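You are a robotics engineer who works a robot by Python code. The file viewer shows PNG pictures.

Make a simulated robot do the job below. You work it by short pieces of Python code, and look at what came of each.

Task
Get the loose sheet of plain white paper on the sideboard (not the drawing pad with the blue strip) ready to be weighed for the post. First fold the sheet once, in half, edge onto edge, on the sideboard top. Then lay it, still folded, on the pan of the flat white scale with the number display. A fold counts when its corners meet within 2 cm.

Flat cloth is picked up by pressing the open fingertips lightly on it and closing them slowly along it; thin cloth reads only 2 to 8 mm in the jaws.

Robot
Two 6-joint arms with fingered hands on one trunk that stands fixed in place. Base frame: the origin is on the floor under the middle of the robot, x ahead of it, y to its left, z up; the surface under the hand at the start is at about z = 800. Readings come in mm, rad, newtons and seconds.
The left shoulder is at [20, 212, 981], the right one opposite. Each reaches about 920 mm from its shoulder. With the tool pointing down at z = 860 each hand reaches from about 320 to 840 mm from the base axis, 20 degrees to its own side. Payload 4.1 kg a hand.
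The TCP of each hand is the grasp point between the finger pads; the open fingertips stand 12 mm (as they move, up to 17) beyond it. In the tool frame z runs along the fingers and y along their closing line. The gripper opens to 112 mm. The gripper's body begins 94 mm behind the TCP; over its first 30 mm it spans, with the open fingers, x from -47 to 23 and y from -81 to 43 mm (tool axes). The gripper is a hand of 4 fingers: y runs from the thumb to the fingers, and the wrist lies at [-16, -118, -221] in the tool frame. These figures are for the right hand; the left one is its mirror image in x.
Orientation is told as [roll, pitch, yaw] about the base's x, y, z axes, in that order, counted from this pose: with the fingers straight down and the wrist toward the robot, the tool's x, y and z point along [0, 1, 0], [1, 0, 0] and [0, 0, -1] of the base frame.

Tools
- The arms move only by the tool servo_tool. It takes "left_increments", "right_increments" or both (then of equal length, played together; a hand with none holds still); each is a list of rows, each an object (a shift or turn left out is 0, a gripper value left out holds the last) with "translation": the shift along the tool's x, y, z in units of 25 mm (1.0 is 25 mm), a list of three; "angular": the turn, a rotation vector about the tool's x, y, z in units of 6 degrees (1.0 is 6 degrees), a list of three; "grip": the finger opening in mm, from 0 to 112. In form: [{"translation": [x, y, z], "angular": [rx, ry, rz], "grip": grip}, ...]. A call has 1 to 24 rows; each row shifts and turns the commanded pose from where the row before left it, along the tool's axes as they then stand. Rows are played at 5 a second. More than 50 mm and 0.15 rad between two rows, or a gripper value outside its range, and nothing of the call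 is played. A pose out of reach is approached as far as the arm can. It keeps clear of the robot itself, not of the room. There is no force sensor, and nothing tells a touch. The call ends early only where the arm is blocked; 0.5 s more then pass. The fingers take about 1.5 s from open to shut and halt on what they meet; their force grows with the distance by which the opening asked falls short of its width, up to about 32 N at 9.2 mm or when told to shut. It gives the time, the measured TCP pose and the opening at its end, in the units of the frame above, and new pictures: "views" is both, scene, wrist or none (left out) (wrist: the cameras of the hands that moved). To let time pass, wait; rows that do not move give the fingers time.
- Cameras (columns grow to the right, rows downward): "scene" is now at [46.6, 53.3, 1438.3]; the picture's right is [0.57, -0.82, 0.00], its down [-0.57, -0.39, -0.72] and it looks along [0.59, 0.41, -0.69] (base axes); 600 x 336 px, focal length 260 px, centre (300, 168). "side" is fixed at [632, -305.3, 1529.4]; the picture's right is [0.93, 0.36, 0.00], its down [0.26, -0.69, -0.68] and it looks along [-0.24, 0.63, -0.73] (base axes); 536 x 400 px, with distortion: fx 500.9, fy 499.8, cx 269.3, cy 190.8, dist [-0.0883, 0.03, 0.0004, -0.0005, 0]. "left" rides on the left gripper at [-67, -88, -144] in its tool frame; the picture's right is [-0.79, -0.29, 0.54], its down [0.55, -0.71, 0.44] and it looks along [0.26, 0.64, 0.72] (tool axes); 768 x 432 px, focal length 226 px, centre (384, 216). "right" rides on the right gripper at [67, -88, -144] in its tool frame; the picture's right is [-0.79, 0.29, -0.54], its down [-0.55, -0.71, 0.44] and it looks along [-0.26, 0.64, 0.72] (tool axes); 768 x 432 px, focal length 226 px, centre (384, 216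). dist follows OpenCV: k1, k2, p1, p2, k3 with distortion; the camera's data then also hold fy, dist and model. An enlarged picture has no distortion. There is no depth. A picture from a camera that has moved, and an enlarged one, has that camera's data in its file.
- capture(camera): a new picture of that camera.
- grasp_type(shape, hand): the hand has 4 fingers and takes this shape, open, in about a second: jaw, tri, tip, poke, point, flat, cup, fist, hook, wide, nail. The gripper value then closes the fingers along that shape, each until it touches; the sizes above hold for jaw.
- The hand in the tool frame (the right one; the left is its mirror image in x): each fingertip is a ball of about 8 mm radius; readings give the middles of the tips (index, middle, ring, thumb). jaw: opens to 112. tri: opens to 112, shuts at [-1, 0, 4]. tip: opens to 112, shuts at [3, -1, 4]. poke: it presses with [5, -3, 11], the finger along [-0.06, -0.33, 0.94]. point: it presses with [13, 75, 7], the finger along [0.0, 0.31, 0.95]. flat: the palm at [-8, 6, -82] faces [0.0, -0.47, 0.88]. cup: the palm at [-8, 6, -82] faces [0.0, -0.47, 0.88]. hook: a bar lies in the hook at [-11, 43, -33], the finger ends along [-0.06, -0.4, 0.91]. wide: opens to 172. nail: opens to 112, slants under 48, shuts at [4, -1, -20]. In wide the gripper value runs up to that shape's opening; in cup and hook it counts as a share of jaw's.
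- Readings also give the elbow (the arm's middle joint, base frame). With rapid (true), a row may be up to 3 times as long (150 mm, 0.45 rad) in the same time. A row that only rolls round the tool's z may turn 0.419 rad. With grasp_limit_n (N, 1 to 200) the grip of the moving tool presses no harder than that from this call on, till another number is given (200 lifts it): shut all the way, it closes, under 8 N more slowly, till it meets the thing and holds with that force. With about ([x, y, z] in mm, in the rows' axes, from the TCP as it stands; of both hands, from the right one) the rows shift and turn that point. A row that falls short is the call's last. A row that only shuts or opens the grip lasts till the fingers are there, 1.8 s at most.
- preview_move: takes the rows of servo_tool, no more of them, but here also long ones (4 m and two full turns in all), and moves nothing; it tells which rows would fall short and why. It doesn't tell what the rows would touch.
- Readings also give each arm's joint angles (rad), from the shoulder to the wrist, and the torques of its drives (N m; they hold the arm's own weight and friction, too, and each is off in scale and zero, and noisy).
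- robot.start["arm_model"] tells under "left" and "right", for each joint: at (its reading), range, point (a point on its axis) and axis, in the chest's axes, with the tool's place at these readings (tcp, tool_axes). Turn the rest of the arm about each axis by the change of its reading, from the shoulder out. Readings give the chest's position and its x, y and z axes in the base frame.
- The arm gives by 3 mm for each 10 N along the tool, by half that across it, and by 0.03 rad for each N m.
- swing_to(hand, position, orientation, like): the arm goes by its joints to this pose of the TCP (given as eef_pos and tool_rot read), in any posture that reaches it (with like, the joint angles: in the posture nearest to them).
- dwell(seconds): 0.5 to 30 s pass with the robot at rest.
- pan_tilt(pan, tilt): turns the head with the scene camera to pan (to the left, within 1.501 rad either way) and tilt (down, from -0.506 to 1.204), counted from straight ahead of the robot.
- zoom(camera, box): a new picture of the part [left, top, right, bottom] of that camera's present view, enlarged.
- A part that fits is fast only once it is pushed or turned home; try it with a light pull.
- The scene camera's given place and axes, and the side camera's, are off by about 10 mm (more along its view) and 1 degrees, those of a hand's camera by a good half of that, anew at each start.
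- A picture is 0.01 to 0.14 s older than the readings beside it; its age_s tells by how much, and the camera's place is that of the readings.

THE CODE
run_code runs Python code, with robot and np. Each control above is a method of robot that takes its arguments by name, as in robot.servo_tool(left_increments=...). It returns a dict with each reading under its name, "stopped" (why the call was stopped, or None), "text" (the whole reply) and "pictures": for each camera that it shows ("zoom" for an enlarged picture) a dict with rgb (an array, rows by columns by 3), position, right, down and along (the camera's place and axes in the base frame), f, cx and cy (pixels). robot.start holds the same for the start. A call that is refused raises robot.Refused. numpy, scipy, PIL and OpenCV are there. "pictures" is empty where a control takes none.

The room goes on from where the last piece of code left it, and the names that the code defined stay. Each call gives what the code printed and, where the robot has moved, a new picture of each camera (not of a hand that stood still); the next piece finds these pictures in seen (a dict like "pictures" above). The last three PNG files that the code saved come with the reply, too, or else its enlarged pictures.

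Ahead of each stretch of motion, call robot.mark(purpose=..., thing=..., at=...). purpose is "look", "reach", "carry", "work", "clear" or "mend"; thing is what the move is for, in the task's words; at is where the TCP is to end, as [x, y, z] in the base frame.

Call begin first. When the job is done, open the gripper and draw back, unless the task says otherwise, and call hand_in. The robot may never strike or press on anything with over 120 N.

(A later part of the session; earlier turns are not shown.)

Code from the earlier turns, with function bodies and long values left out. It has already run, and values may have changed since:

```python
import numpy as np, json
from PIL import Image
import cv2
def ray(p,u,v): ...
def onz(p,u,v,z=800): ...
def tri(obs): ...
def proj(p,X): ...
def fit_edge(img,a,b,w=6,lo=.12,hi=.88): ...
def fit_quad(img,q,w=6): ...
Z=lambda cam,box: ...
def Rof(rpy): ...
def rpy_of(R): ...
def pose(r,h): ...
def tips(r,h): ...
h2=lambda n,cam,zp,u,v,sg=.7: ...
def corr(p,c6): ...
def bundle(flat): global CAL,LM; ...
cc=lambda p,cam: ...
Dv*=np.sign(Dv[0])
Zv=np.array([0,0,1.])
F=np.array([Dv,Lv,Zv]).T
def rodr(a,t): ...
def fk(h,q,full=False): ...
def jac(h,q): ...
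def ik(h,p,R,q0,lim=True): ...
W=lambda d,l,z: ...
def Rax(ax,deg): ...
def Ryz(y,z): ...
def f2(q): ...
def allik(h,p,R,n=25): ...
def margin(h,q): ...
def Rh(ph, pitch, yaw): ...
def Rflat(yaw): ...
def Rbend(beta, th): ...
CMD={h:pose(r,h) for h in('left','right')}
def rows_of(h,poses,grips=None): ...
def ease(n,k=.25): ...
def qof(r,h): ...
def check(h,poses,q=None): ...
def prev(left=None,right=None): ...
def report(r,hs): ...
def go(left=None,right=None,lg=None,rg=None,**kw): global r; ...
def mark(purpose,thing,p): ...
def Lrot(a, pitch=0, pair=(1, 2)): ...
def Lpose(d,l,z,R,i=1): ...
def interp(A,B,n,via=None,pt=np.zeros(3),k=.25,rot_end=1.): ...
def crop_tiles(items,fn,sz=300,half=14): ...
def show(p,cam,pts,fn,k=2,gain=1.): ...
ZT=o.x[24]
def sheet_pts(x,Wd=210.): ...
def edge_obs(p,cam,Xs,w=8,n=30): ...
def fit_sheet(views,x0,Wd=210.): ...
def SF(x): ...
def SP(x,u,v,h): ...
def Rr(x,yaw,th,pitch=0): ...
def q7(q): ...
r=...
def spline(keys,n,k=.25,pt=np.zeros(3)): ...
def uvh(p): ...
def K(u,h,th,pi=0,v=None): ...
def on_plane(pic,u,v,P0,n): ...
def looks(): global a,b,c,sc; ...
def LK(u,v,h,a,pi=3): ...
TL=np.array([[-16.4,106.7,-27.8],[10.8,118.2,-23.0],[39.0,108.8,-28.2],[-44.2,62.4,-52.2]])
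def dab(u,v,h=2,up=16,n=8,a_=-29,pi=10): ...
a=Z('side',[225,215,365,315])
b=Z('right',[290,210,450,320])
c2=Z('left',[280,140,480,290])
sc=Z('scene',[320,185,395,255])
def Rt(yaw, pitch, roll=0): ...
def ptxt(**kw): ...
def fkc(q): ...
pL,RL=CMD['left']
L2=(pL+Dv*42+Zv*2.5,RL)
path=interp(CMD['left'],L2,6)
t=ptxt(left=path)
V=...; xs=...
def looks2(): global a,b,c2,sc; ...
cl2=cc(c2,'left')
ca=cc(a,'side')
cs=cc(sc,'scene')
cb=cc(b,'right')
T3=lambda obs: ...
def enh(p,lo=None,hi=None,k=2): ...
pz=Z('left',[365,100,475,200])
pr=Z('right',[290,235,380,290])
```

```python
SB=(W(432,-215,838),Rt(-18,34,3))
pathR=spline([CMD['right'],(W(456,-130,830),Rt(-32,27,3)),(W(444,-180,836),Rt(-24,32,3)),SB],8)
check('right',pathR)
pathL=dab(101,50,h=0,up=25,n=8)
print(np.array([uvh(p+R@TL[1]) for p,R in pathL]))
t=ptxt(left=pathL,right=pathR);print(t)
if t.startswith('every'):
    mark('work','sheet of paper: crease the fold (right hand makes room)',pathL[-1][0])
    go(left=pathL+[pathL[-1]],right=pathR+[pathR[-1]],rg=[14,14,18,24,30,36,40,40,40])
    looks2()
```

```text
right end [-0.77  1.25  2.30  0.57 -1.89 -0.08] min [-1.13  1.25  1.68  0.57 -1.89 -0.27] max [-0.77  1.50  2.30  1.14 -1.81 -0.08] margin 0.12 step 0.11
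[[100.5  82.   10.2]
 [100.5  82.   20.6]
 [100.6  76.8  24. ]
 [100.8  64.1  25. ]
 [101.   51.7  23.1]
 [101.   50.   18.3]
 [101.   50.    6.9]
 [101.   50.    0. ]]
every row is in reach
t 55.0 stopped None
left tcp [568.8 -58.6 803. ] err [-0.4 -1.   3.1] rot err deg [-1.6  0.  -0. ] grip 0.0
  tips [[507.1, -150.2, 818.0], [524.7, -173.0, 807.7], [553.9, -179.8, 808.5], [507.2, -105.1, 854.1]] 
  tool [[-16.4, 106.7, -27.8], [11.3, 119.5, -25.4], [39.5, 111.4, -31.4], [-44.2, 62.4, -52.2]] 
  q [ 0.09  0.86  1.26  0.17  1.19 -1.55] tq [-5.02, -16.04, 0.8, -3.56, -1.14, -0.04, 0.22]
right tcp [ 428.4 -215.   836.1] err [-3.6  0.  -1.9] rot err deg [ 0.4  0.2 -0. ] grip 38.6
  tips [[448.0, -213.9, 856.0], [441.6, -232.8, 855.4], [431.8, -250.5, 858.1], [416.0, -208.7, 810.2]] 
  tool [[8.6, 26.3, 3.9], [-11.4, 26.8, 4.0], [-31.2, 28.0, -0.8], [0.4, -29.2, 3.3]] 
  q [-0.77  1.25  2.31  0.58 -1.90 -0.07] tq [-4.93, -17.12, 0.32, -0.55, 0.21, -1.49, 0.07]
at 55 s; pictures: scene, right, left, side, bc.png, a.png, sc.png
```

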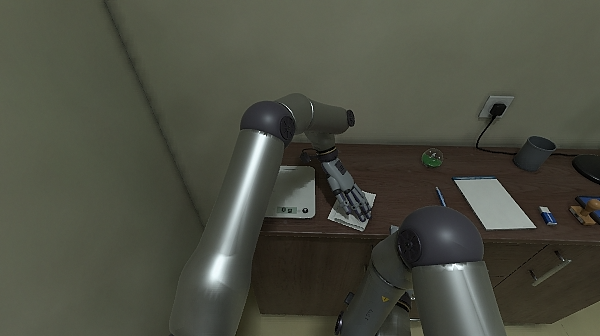

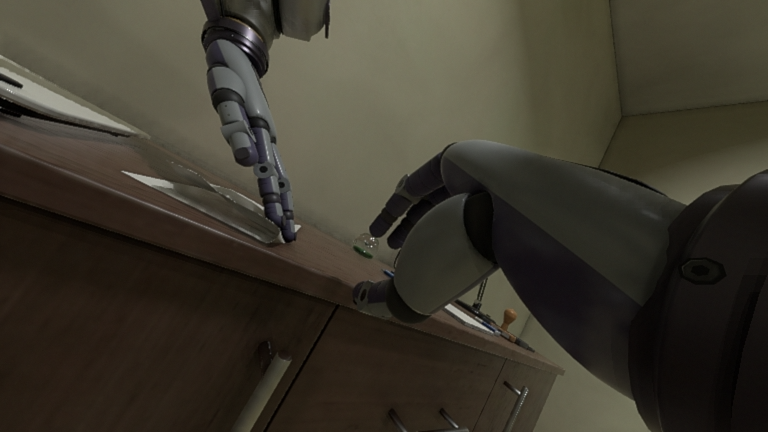

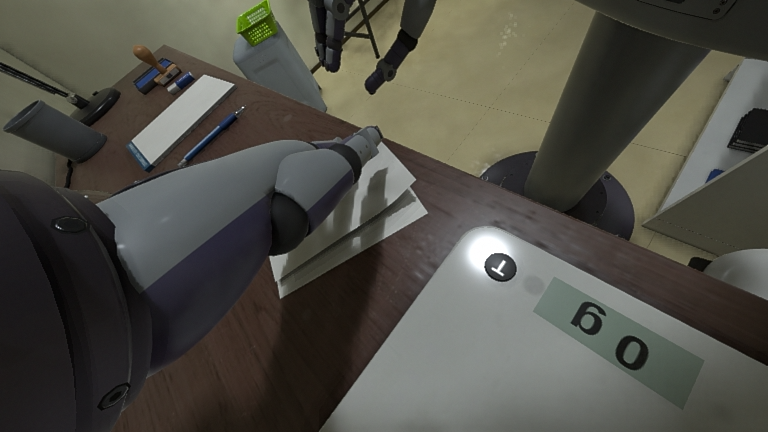

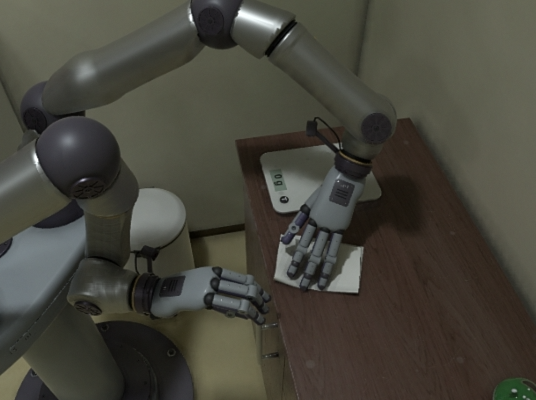

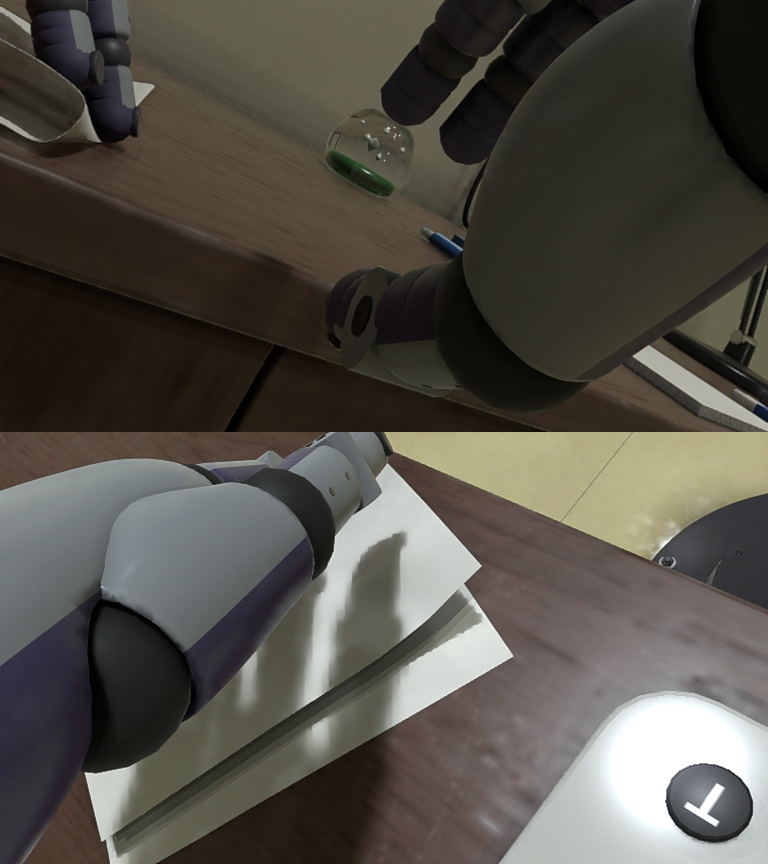

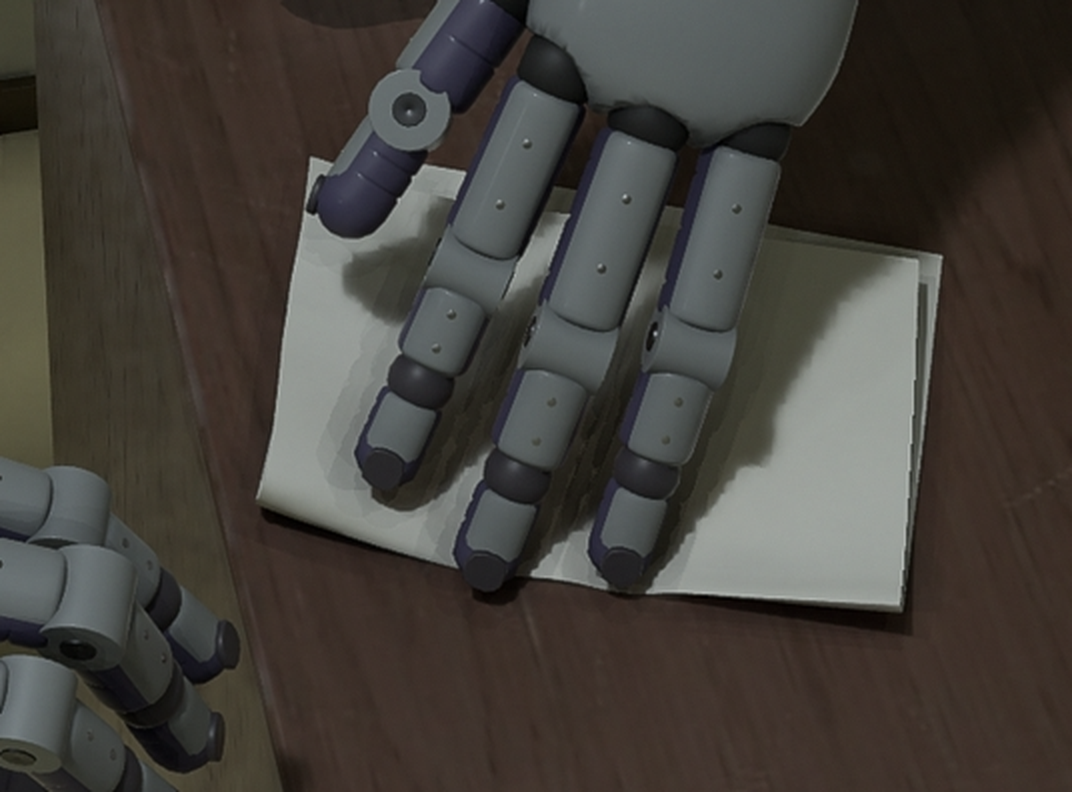

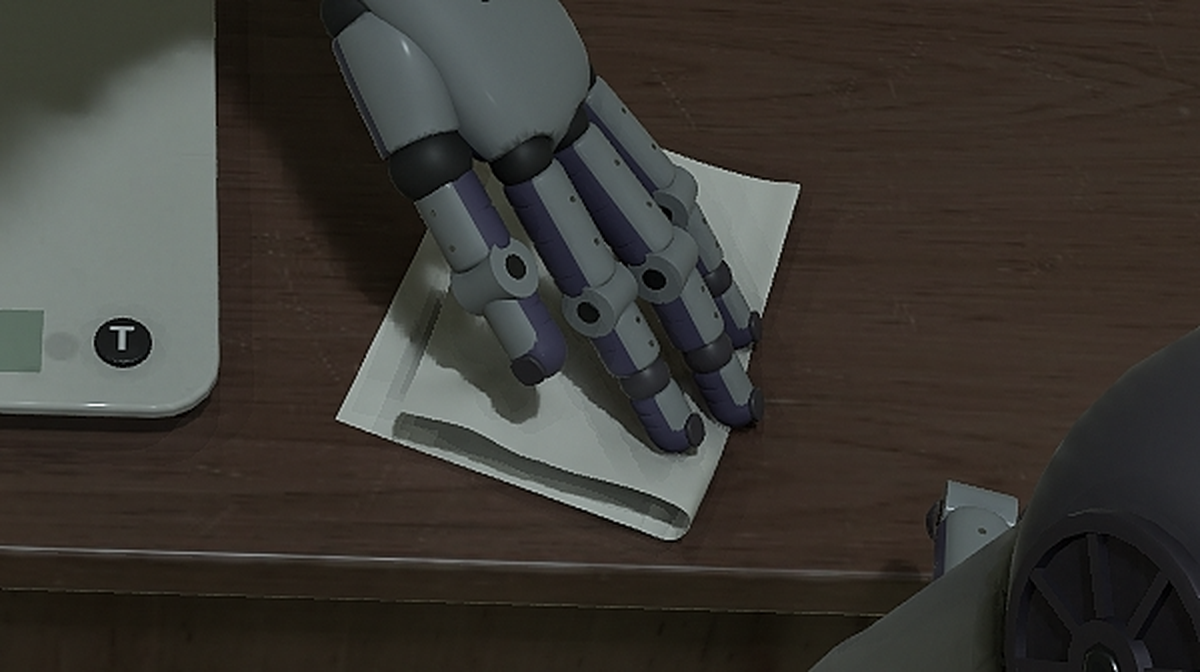

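```python
cl2=cc(c2,'left');ca=cc(a,'side');cs=cc(sc,'scene');cb=cc(b,'right')
NLn=(onz(cl2,513,657-432,ZT)+onz(ca,155,78.5,ZT)+onz(cs,167.5,209,ZT))/3;FLn=onz(ca,471,127.5,ZT)
print(NLn@F,FLn@F,np.linalg.norm(FLn-NLn))
e=(FLn-onz(ca,155,78.5,ZT))@F;xs=np.array([(NLn@F)[0],(NLn@F)[1],np.arctan2(e[1],e[0])]);o_,U,V=SF(xs);print(np.degrees(xs[2]))
print('top near',T3([(cl2,481,566-432),(cs,198,206.5)]))
print('top far',T3([(cl2,101,840-432),(ca,459,129.5)]))
print('fold side',[uvh(onz(ca,u/2,v/2,ZT+h)) for u,v,h in[(902,611,1),(700,596,1),(545,578,1),(440,565,1),(257,503,1)]])
print('fold far',T3([(ca,451,305),(cs,400,92)]))
print('near edge',[uvh(on_plane(cs,u/2,v/2,SP(xs,0,0,0),V)) for u,v in[(670,541),(690,520),(675,502),(600,483),(520,458),(450,425),(396,413)]])
print([uvh(t) for t in tips(r,'left')])
pr=Z('right',[110,140,320,260]);Image.fromarray(np.clip(pr['rgb']*1.8,0,255).astype('uint8')).resize((1536,864),Image.BICUBIC).save('c.png')
```

```text
[516.9 -52.7 799.4] [ 654.8 -112.2  799.4] 150.21850170213133
-22.33583414527036
top near (array([18.9, -3. , 21.5]), [0.3, 0.3])
top far (array([ 13.6, 143.4,  11.4]), [0.1, 0.1])
fold side [array([103.9, 147. ,   1. ]), array([108.7, 102. ,   1. ]), array([110.7,  67.1,   1. ]), array([111.9,  43.4,   1. ]), array([103.7,  -0.2,   1. ])]
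fold far (array([110.4, 146. ,  12.6]), [0.5, 0.5])
near edge [array([104.8,  -0. ,   3. ]), array([108.5,   0. ,  16.2]), array([103. ,   0. ,  22.1]), array([81.2,  0. , 18.5]), array([56.9,  0. , 16.8]), array([34.7, -0. , 20.5]), array([18. ,  0. , 17.1])]
[array([93.9, 27.9, 18.6]), array([108.3,  52.9,   8.3]), array([103.5,  82.5,   9.1]), array([52.2, 10.9, 54.7])]
at 55 s; pictures: c.png
```

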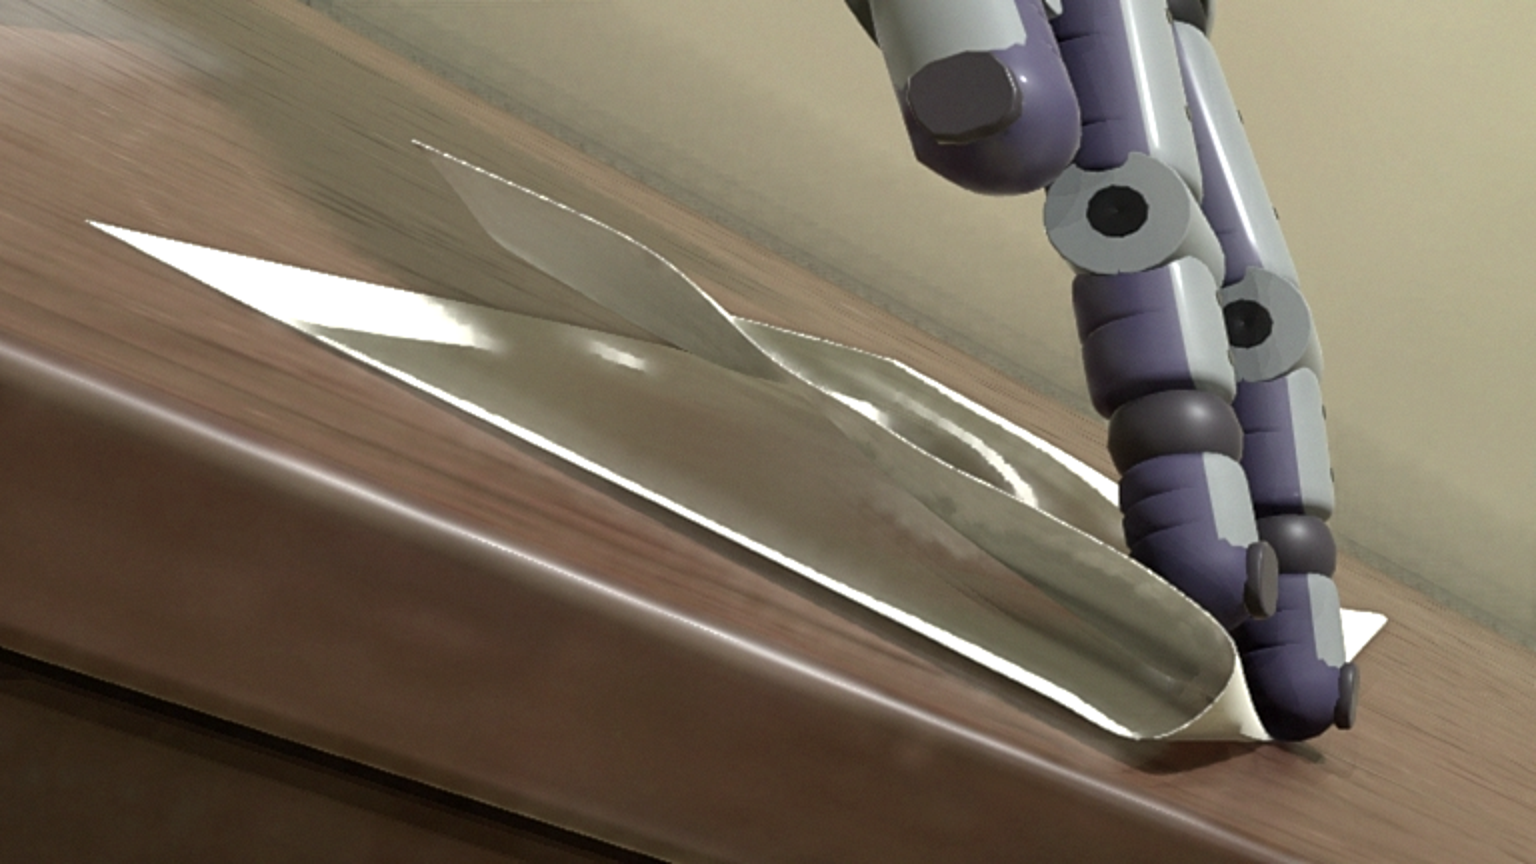

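```python
p0=uvh(CMD['left'][0]+CMD['left'][1]@TL[1]);R0_=CMD['left'][1]
keys=[CMD['left'],(SP(xs,p0[0],p0[1],34)-R0_@TL[1],R0_),LK(104,34,44,-32,10),LK(99,12,42,-35,10)]
path=spline(keys,8,k=.25,pt=TL[1]);check('left',path);t=ptxt(left=path);print(t)
def looks3():
    global a,b,c2,sc
    a=Z('side',[250,215,390,315]);b=Z('right',[110,140,320,260]);c2=Z('left',[220,130,460,330]);sc=Z('scene',[315,175,395,245])
    Image.fromarray(np.vstack([np.clip(b['rgb']*1.6,0,255).astype('uint8'),np.clip(c2['rgb']*1.3,0,255).astype('uint8')])).save('bc.png');Image.fromarray(a['rgb']).resize((1072,792),Image.LANCZOS).save('a.png');Image.fromarray(sc['rgb']).resize((1200,672),Image.LANCZOS).save('sc.png')
if t.startswith('every'):
    mark('work','sheet of paper: crease the fold, near end',path[-1][0])
    go(left=path);looks3()
```

```text
left end [ 0.05  0.75  1.35  0.13  1.25 -1.58] min [ 0.05  0.75  1.23  0.13  1.21 -1.58] max [ 0.08  0.86  1.35  0.14  1.28 -1.50] margin 0.73 step 0.04
every row is in reach
t 57.2 stopped None
left tcp [547.2 -43.1 842.1] err [ 1.1 -1.5  0.2] rot err deg [-0.1 -0.2 -0.1] grip 0.0
  tips [[476.0, -128.0, 854.3], [491.6, -150.0, 841.7], [520.5, -159.2, 841.4], [480.6, -84.2, 891.6]] 
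  tool [[-16.4, 106.7, -27.8], [10.9, 117.8, -23.1], [39.5, 108.9, -28.1], [-44.2, 62.4, -52.2]] 
  q [ 0.05  0.76  1.35  0.13  1.25 -1.58] tq [-6.09, -18.85, 0.78, -4.58, 0.02, 0.42, 0.01]
at 57 s; pictures: scene, left, side, bc.png, a.png, sc.png
```

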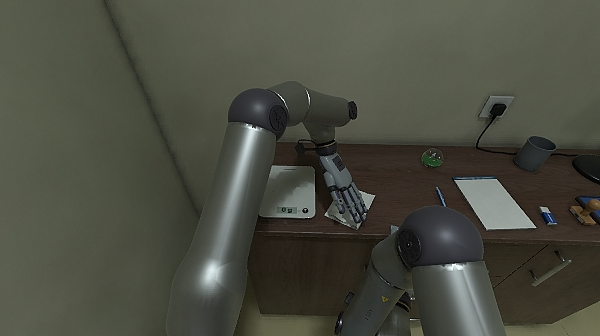

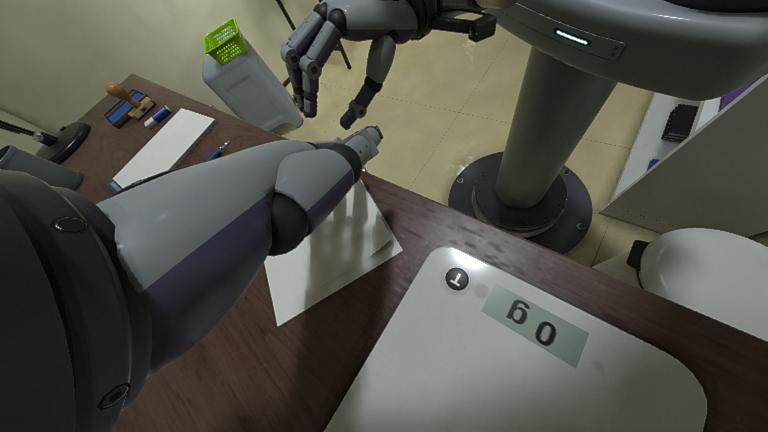

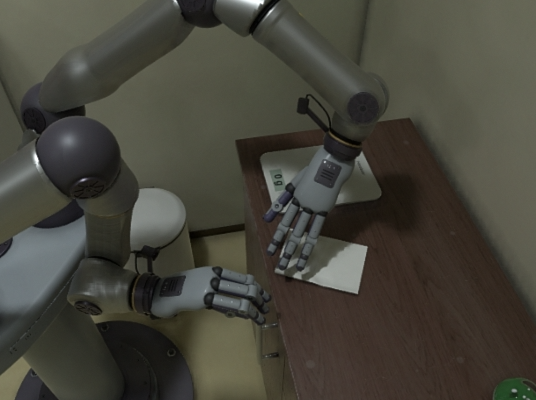

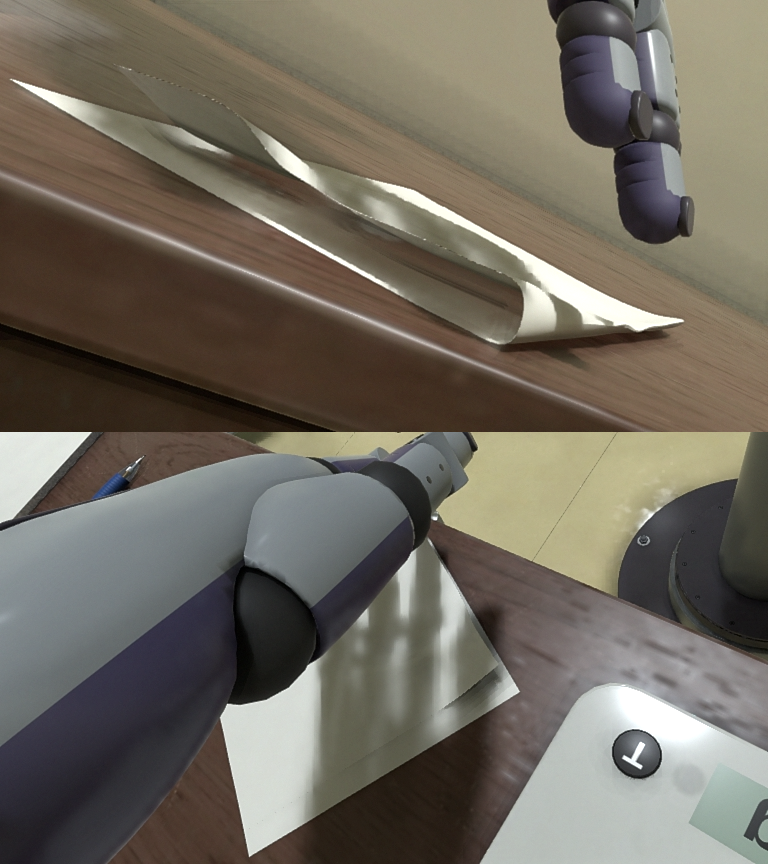

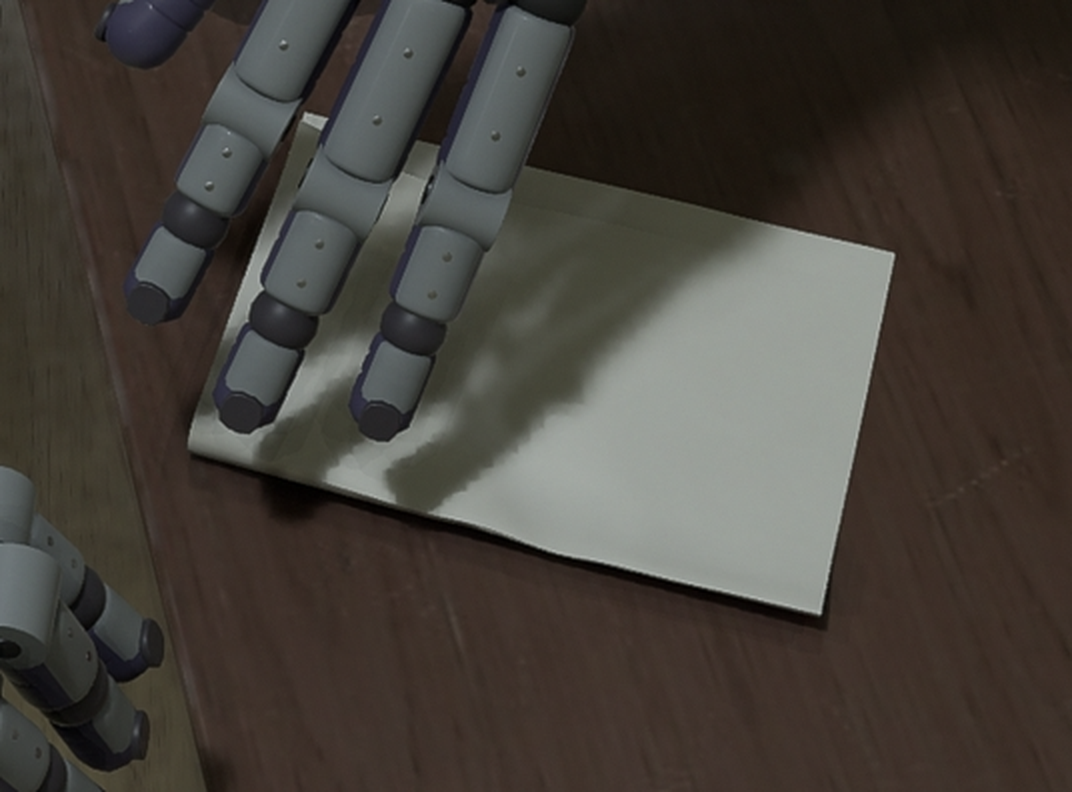

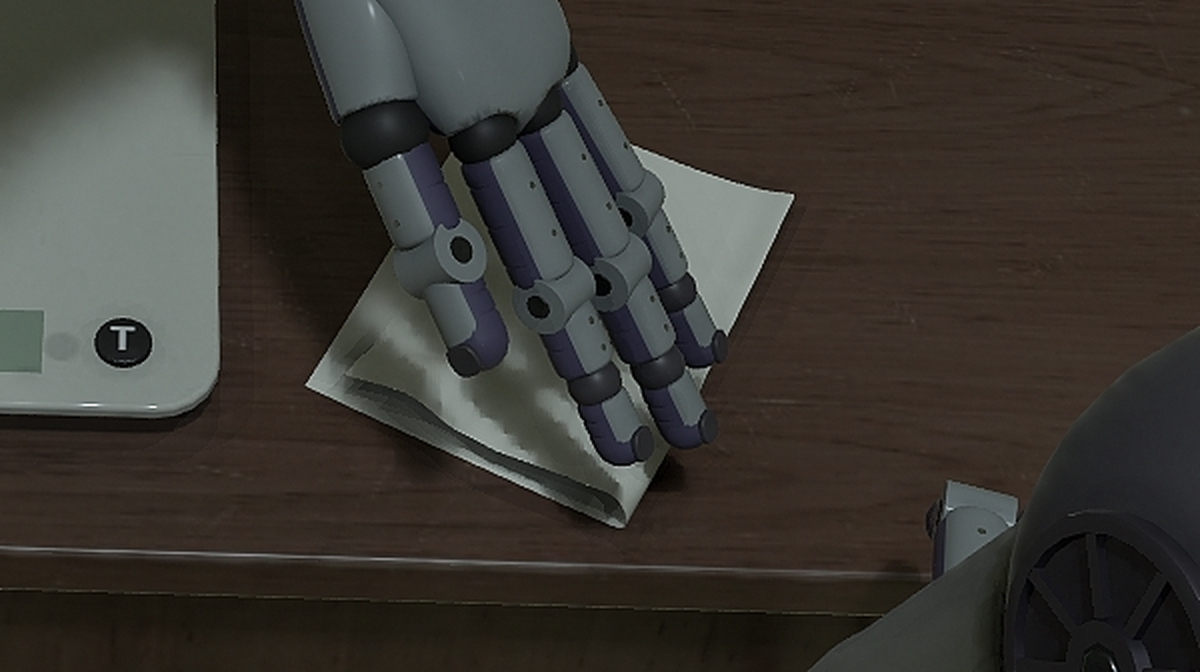

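```python
cl2=cc(c2,'left');ca=cc(a,'side');cs=cc(sc,'scene');cb=cc(b,'right')
NLn=(onz(cl2,520,692-432,ZT)+onz(ca,152,56.5,ZT)+onz(cs,152.5,192,ZT))/3;FLn=(onz(ca,448,127,ZT)+onz(cl2,250,857-432,ZT))/2
print(NLn@F,FLn@F,np.linalg.norm(FLn-NLn))
e=(FLn-NLn)@F;xs=np.array([(NLn@F)[0],(NLn@F)[1],np.arctan2(e[1],e[0])]);o_,U,V=SF(xs);print(np.degrees(xs[2]))
print('top near',T3([(cb,119,66),(cs,172.5,187)]),'bottom near',T3([(cb,9,79),(cs,152.5,192)]))
print('fold far',T3([(ca,411,307.5),(cs,397.5,97)]),T3([(ca,411,307.5),(cb,684,321)]))
print('fold near base',T3([(cb,503,344),(cs,310,264)]),'fold near top',T3([(cb,520,280),(cs,309,249)]))
print('fold side',[uvh(onz(ca,u/2,v/2,ZT+h)) for u,v,h in[(700,586,5),(560,554,5),(440,517,7),(300,482,7),(189,450,7)]])
print([uvh(t) for t in tips(r,'left')])
pz=Z('side',[335,235,380,300]);enh(pz,110,180).save('c.png')
```

```text
[532.  -43.3 799.4] [ 662.3 -113.   799.4] 147.8415359333172
-28.153098147060927
top near (array([13. ,  1.4, 13.3]), [0.5, 0.5]) bottom near (array([ 0.5, -0.1,  1.4]), [0.2, 0.2])
fold far (array([109.5, 147.2,   7.9]), [0.1, 0.1]) (array([110.1, 147.1,   8.6]), [0.0, 0.0])
fold near base (array([105.2,  -1. ,   2.5]), [0.2, 0.2]) fold near top (array([101.7,  -1.2,  15.7]), [0.5, 0.5])
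fold side [array([108.3, 119.8,   5. ]), array([109.3,  87.9,   5. ]), array([109. ,  59.8,   7. ]), array([109.2,  27.1,   7. ]), array([108.2,   0.4,   7. ])]
[array([101.1,  -9.4,  54.9]), array([113.2,  14.7,  42.3]), array([107.6,  44.6,  42. ]), array([ 60.3, -26. ,  92.2])]
at 57 s; pictures: c.png
```

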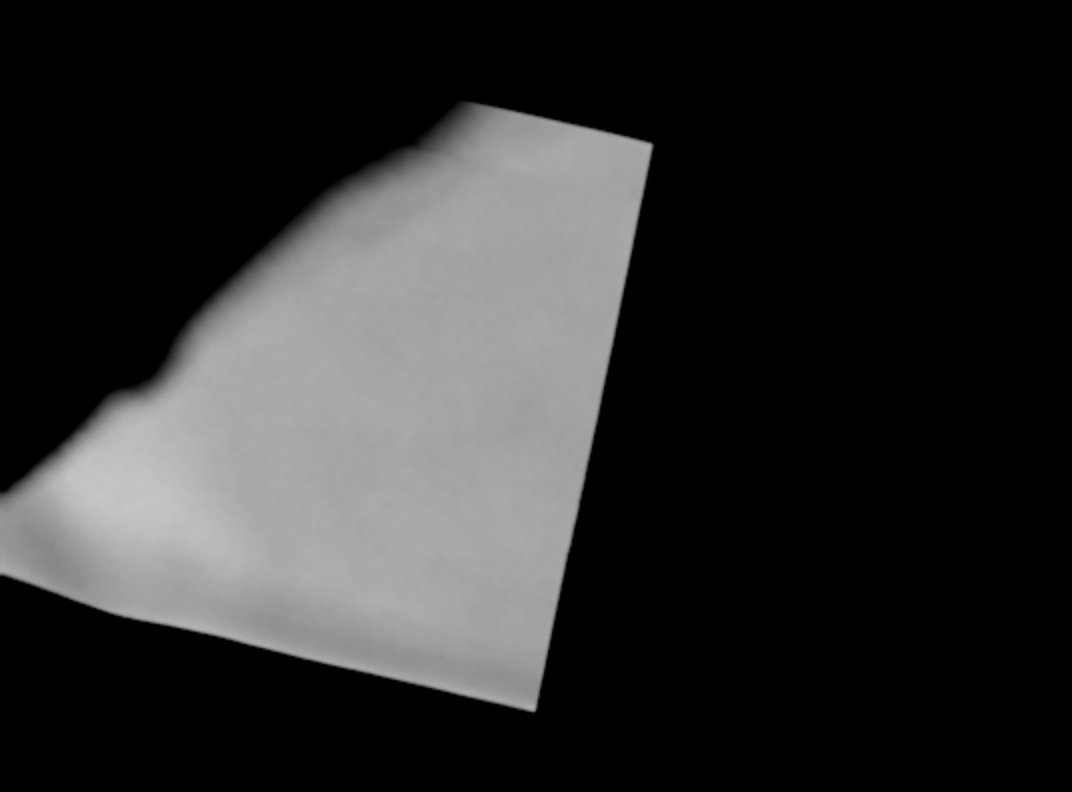

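```python
keys=[CMD['left'],LK(99,11,32,-42,10),LK(99,11,20,-42,10),LK(100,11,1,-42,10)]
path=spline(keys,8,k=.3,pt=TL[1]);path+=[path[-1]];check('left',path);t=ptxt(left=path);print(t)
print([uvh(path[-1][0]+path[-1][1]@x_) for x_ in TL],(path[-1][0]+TL@path[-1][1].T)@F)
if t.startswith('every'):
    mark('work','sheet of paper: crease the fold, near end',path[-1][0])
    go(left=path);looks3()
```

```text
left end [ 0.08  0.86  1.27  0.09  1.28 -1.70] min [ 0.05  0.76  1.25  0.09  1.27 -1.70] max [ 0.08  0.86  1.34  0.12  1.34 -1.59] margin 0.67 step 0.04
every row is in reach
[array([ 84.8, -11.3,  13.9]), array([100.,  11.,   1.]), array([97.6, 41.1,  1. ]), array([ 42.2, -22.7,  51.2])] [[ 482.  -112.7  813.3]
 [ 494.5 -136.6  800.4]
 [ 522.2 -148.7  800.4]
 [ 492.   -69.8  850.6]]
t 59.4 stopped None
left tcp [563.9 -38.4 804.9] err [ 1.1 -1.4  4. ] rot err deg [-1.   0.3  0.1] grip 0.0
  tips [[483.4, -114.1, 819.1], [495.3, -139.8, 808.4], [523.4, -151.5, 807.9], [493.5, -70.5, 855.6]] 
  tool [[-16.4, 106.7, -27.8], [10.9, 119.4, -25.1], [39.4, 109.6, -29.7], [-44.2, 62.4, -52.2]] 
  q [ 0.08  0.86  1.26  0.10  1.29 -1.71] tq [-5.48, -17.4, 0.7, -3.63, -0.67, -0.06, 0.13]
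at 59 s; pictures: scene, left, side, bc.png, a.png, sc.png
```

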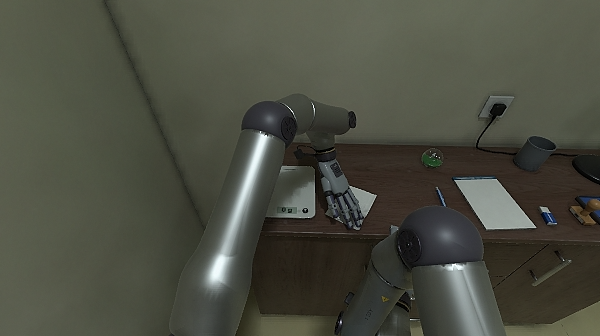

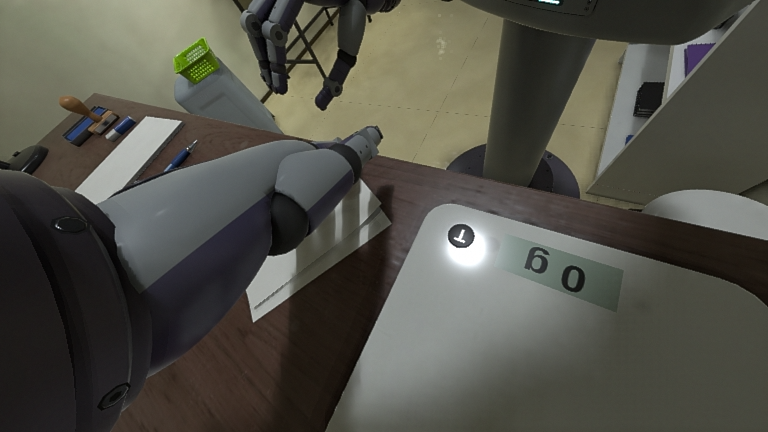

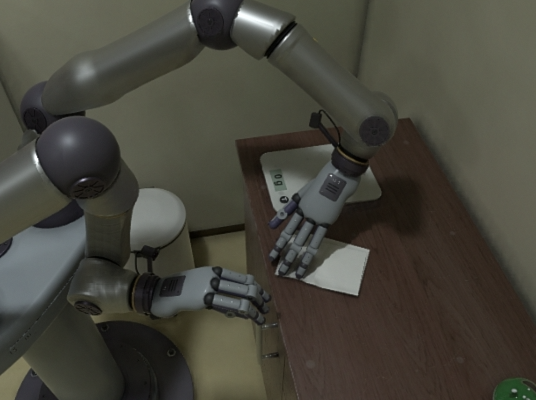

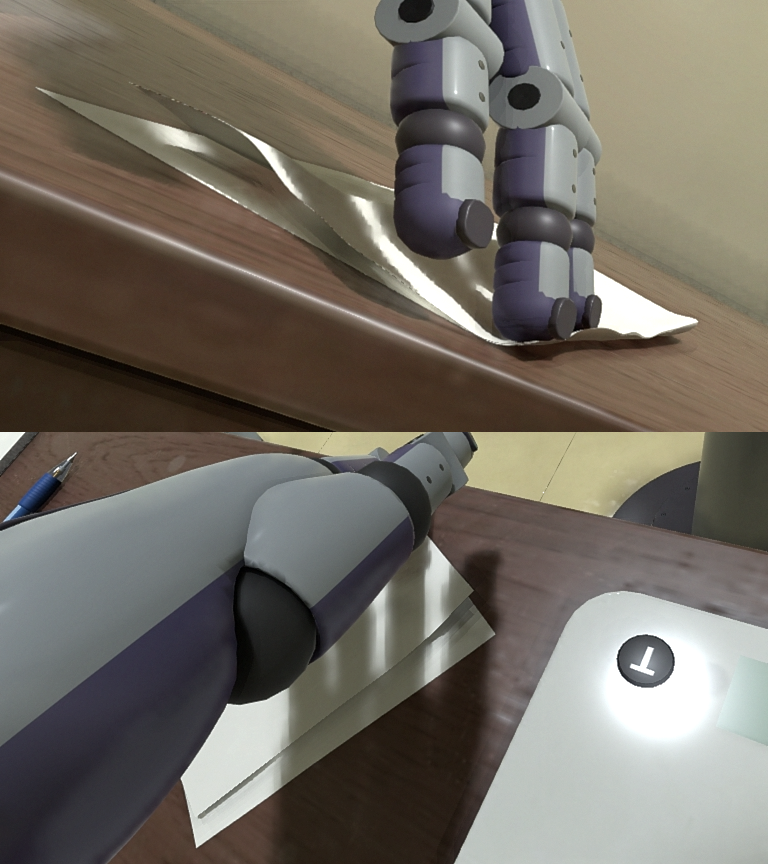

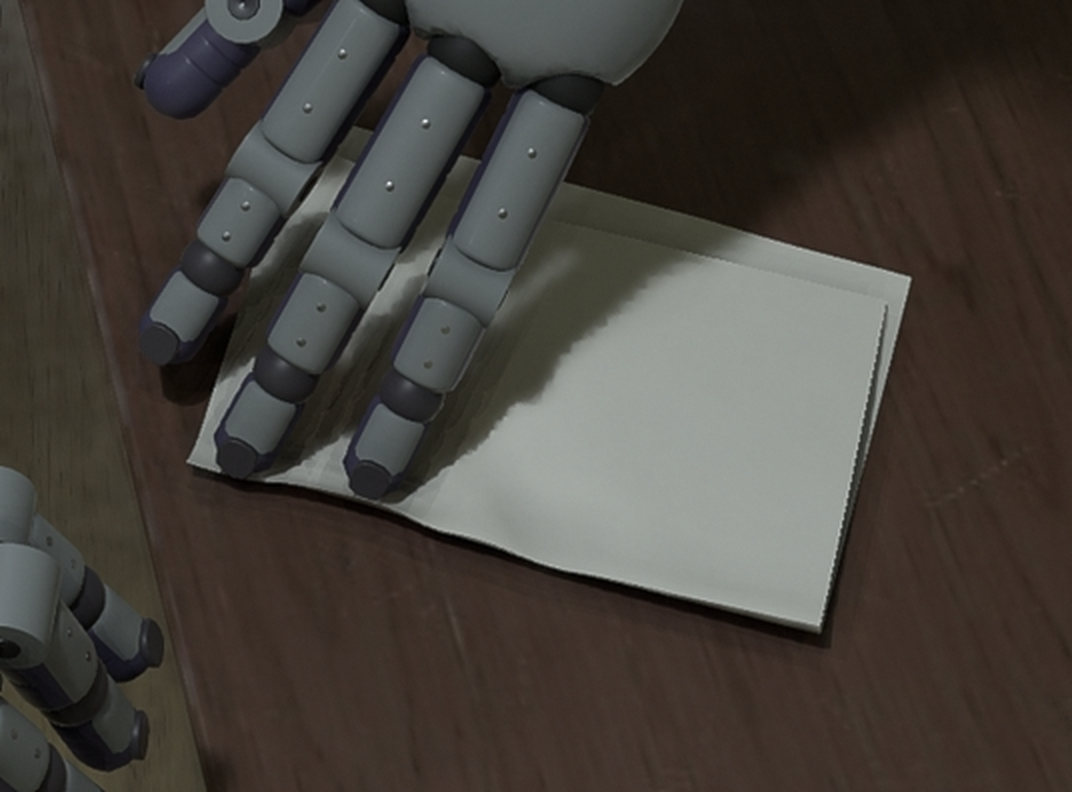

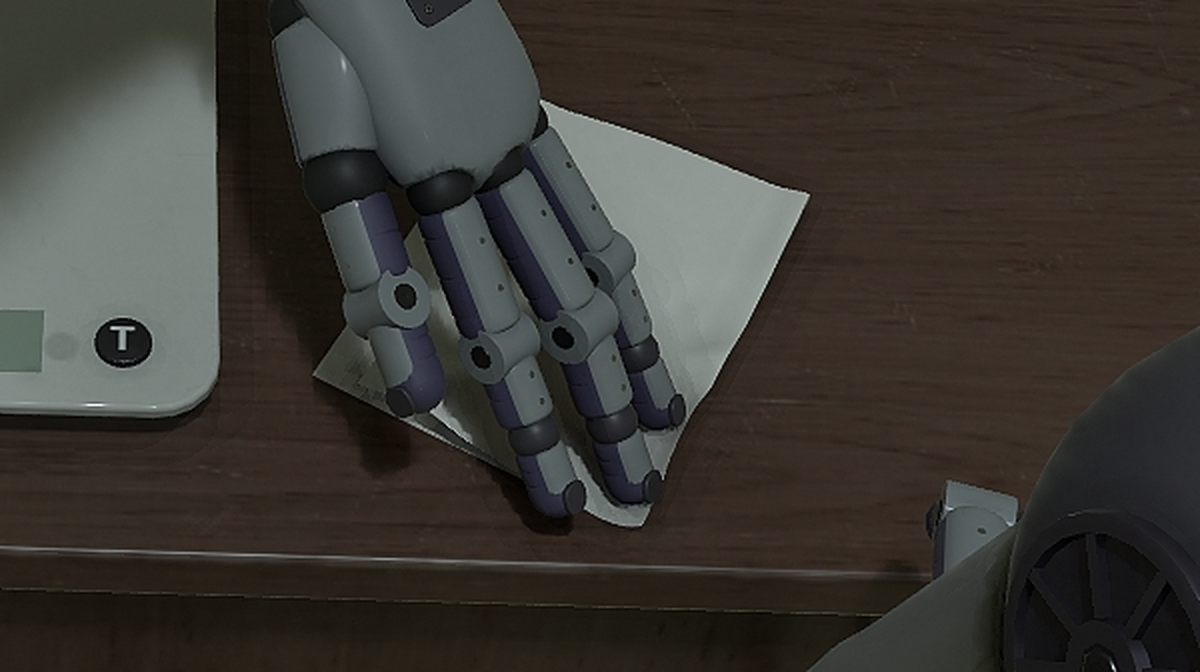

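```python
cl2=cc(c2,'left');ca=cc(a,'side');cs=cc(sc,'scene');cb=cc(b,'right')
print('pressed: top near',T3([(cb,128,82),(cl2,473,594-432)]),'bottom near',T3([(cb,35,87),(cs,156.5,187.5)]),'top far',T3([(cl2,193,820-432),(ca,442,149)]),'bottom far',uvh(onz(ca,456,138,ZT)),'fold near',uvh(onz(ca,93.5,231,ZT+3)))
p0=uvh(CMD['left'][0]+CMD['left'][1]@TL[1]);R0_=CMD['left'][1]
keys=[CMD['left'],(SP(xs,p0[0],p0[1],26)-R0_@TL[1],R0_),LK(75,14,40,-40,12),LK(42,16,42,-38,14)]
path=spline(keys,8,k=.25,pt=TL[1]);check('left',path);t=ptxt(left=path);print(t)
print((path[-1][0]+TL@path[-1][1].T)@F)
if t.startswith('every'):
    mark('work','sheet of paper: smooth the curled corner',path[-1][0])
    go(left=path);looks3()
```

```text
pressed: top near (array([15. ,  2.9, 11.2]), [0.4, 0.4]) bottom near (array([1.3, 4.3, 1.4]), [0.1, 0.1]) top far (array([ 15.8, 147.7,   2.8]), [0.7, 0.7]) bottom far [  5.8 152.7   0. ] fold near [108.9   0.2   3. ]
left end [ 0.13  0.77  1.22  0.02  1.40 -1.64] min [ 0.06  0.77  1.22  0.02  1.29 -1.70] max [ 0.13  0.86  1.27  0.09  1.40 -1.64] margin 0.61 step 0.03
every row is in reach
[[511.7 -65.8 855.4]
 [526.3 -87.9 841.4]
 [554.8 -97.8 841.4]
 [517.6 -24.9 895.7]]
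t 61.5 stopped None
left tcp [588.5  15.6 851.6] err [ 1.6 -0.8  1.4] rot err deg [-0.   0.1 -0. ] grip 0.0
  tips [[513.3, -66.5, 857.0], [528.3, -88.8, 843.2], [556.7, -98.9, 842.3], [519.3, -25.6, 897.2]] 
  tool [[-16.4, 106.7, -27.8], [11.3, 118.0, -23.3], [39.7, 108.9, -27.7], [-44.2, 62.4, -52.2]] 
  q [ 0.12  0.78  1.21  0.02  1.40 -1.64] tq [-6.29, -19.1, 0.74, -4.22, -0.21, 0.38, 0.04]
at 61 s; pictures: scene, left, side, bc.png, a.png, sc.png
```

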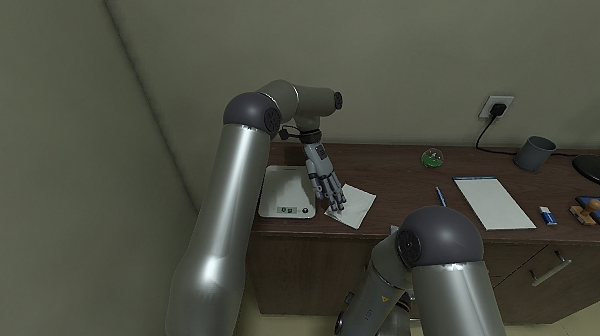

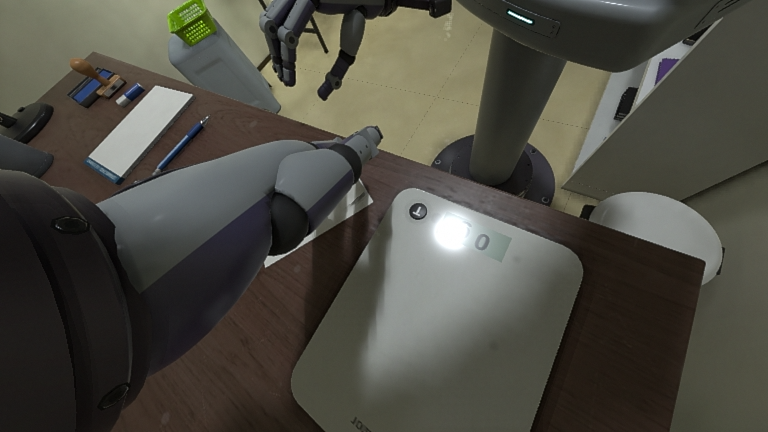

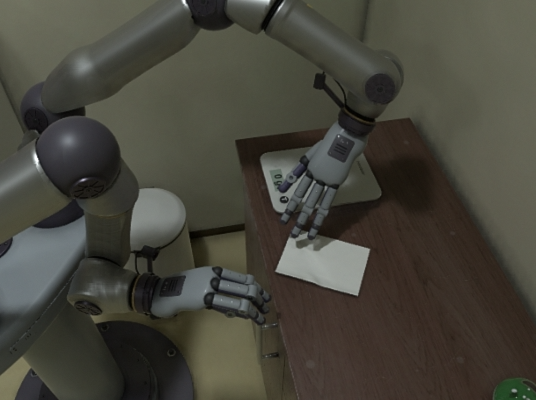

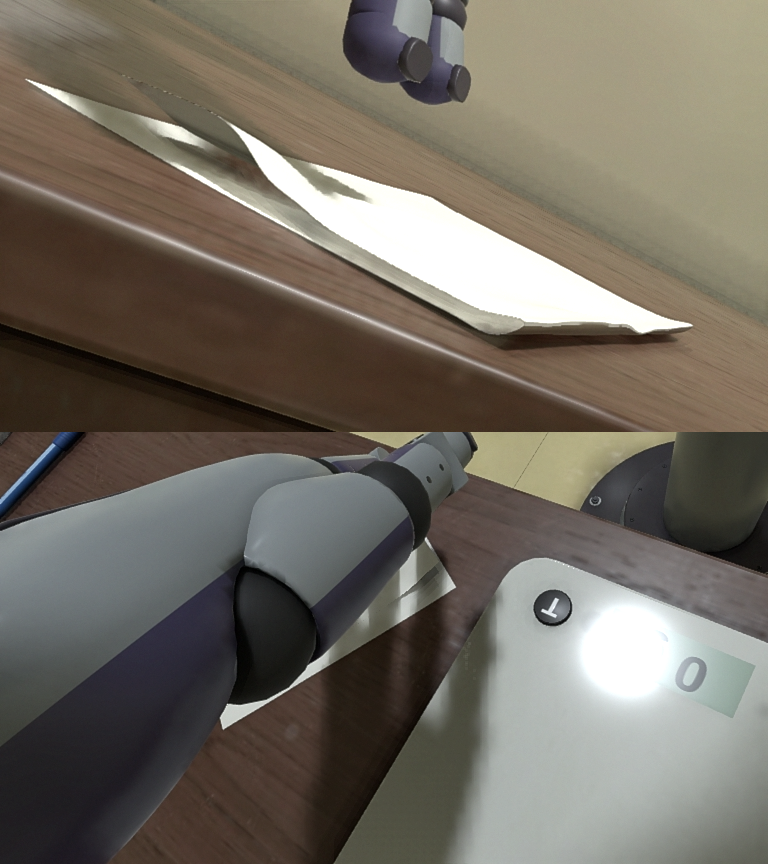

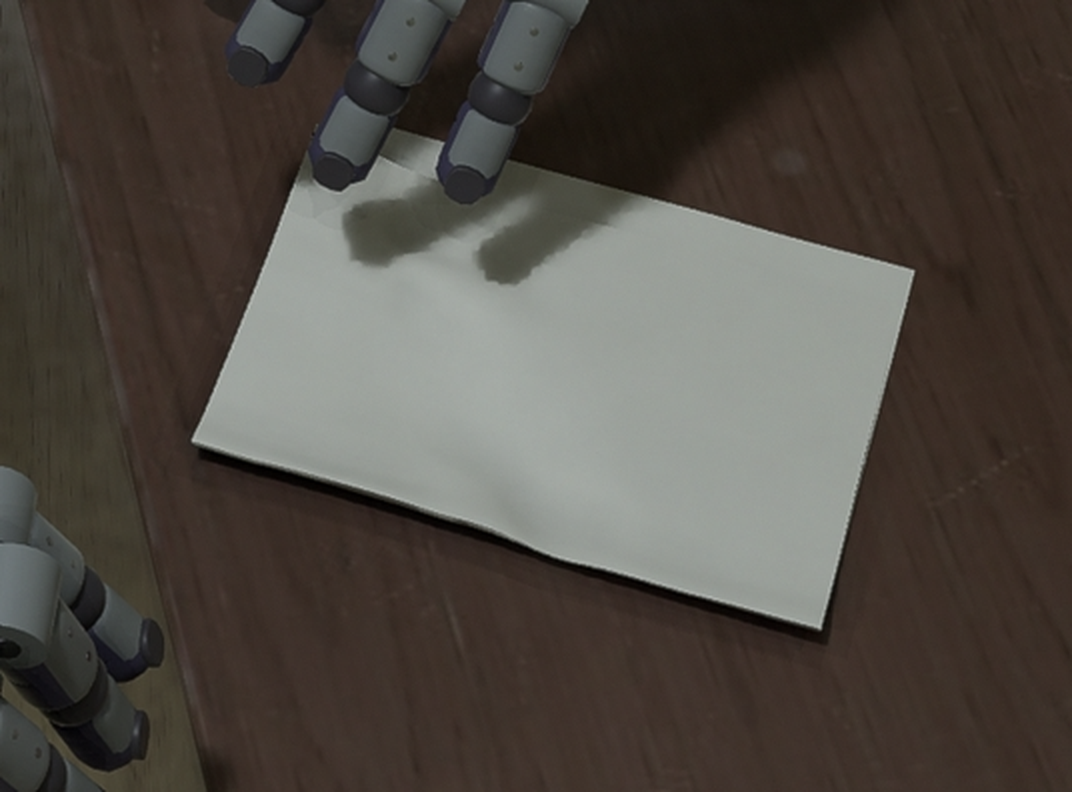

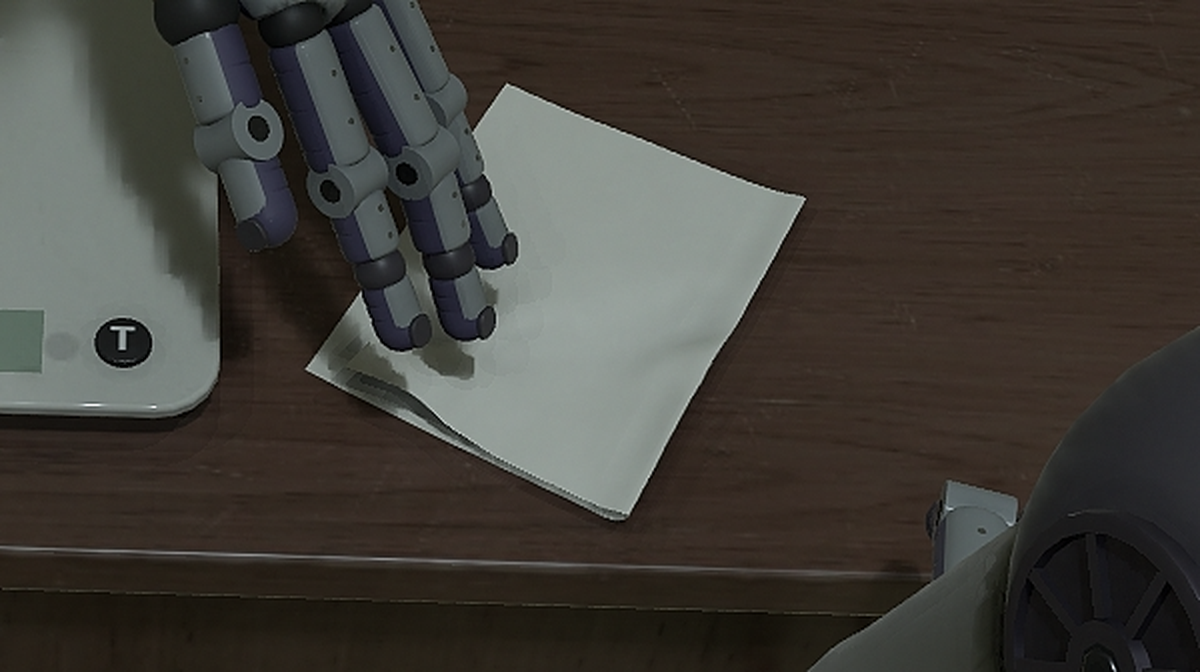

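```python
cl2=cc(c2,'left');ca=cc(a,'side');cs=cc(sc,'scene');cb=cc(b,'right')
NLn=(onz(cl2,456,587-432,ZT)+onz(cs,152.5,184.5,ZT))/2;FLn=(onz(ca,457.5,135,ZT)+onz(cl2,224,730-432,ZT)+onz(cs,253,42,ZT))/3
e=(FLn-NLn)@F;xs=np.array([(NLn@F)[0],(NLn@F)[1],np.arctan2(e[1],e[0])]);o_,U,V=SF(xs);print(xs[:2],np.degrees(xs[2]),np.linalg.norm(e))
pr=Z('right',[110,150,190,200]);Image.fromarray(np.clip(pr['rgb']*2,0,255).astype('uint8')).resize((1536,864),Image.BICUBIC).save('b.png')
ps=Z('scene',[318,200,358,230]);Image.fromarray(np.clip(ps['rgb']*1.6,0,255).astype('uint8')).resize((1200,672),Image.BICUBIC).save('c.png')
pf=Z('side',[340,235,385,268]);enh(pf,140,175).save('a.png')
print('top near',T3([(cb,121,74),(cs,173,183)]),'bottom near',T3([(cb,25,79),(cs,152.5,184.5)]))
```

```text
[538. -44.] -30.61425966211323 147.392569270935
top near (array([13.5,  0.3, 11.6]), [0.2, 0.2]) bottom near (array([ 0.4, -0.6,  1.6]), [0.3, 0.3])
at 61 s; pictures: b.png, c.png, a.png
```

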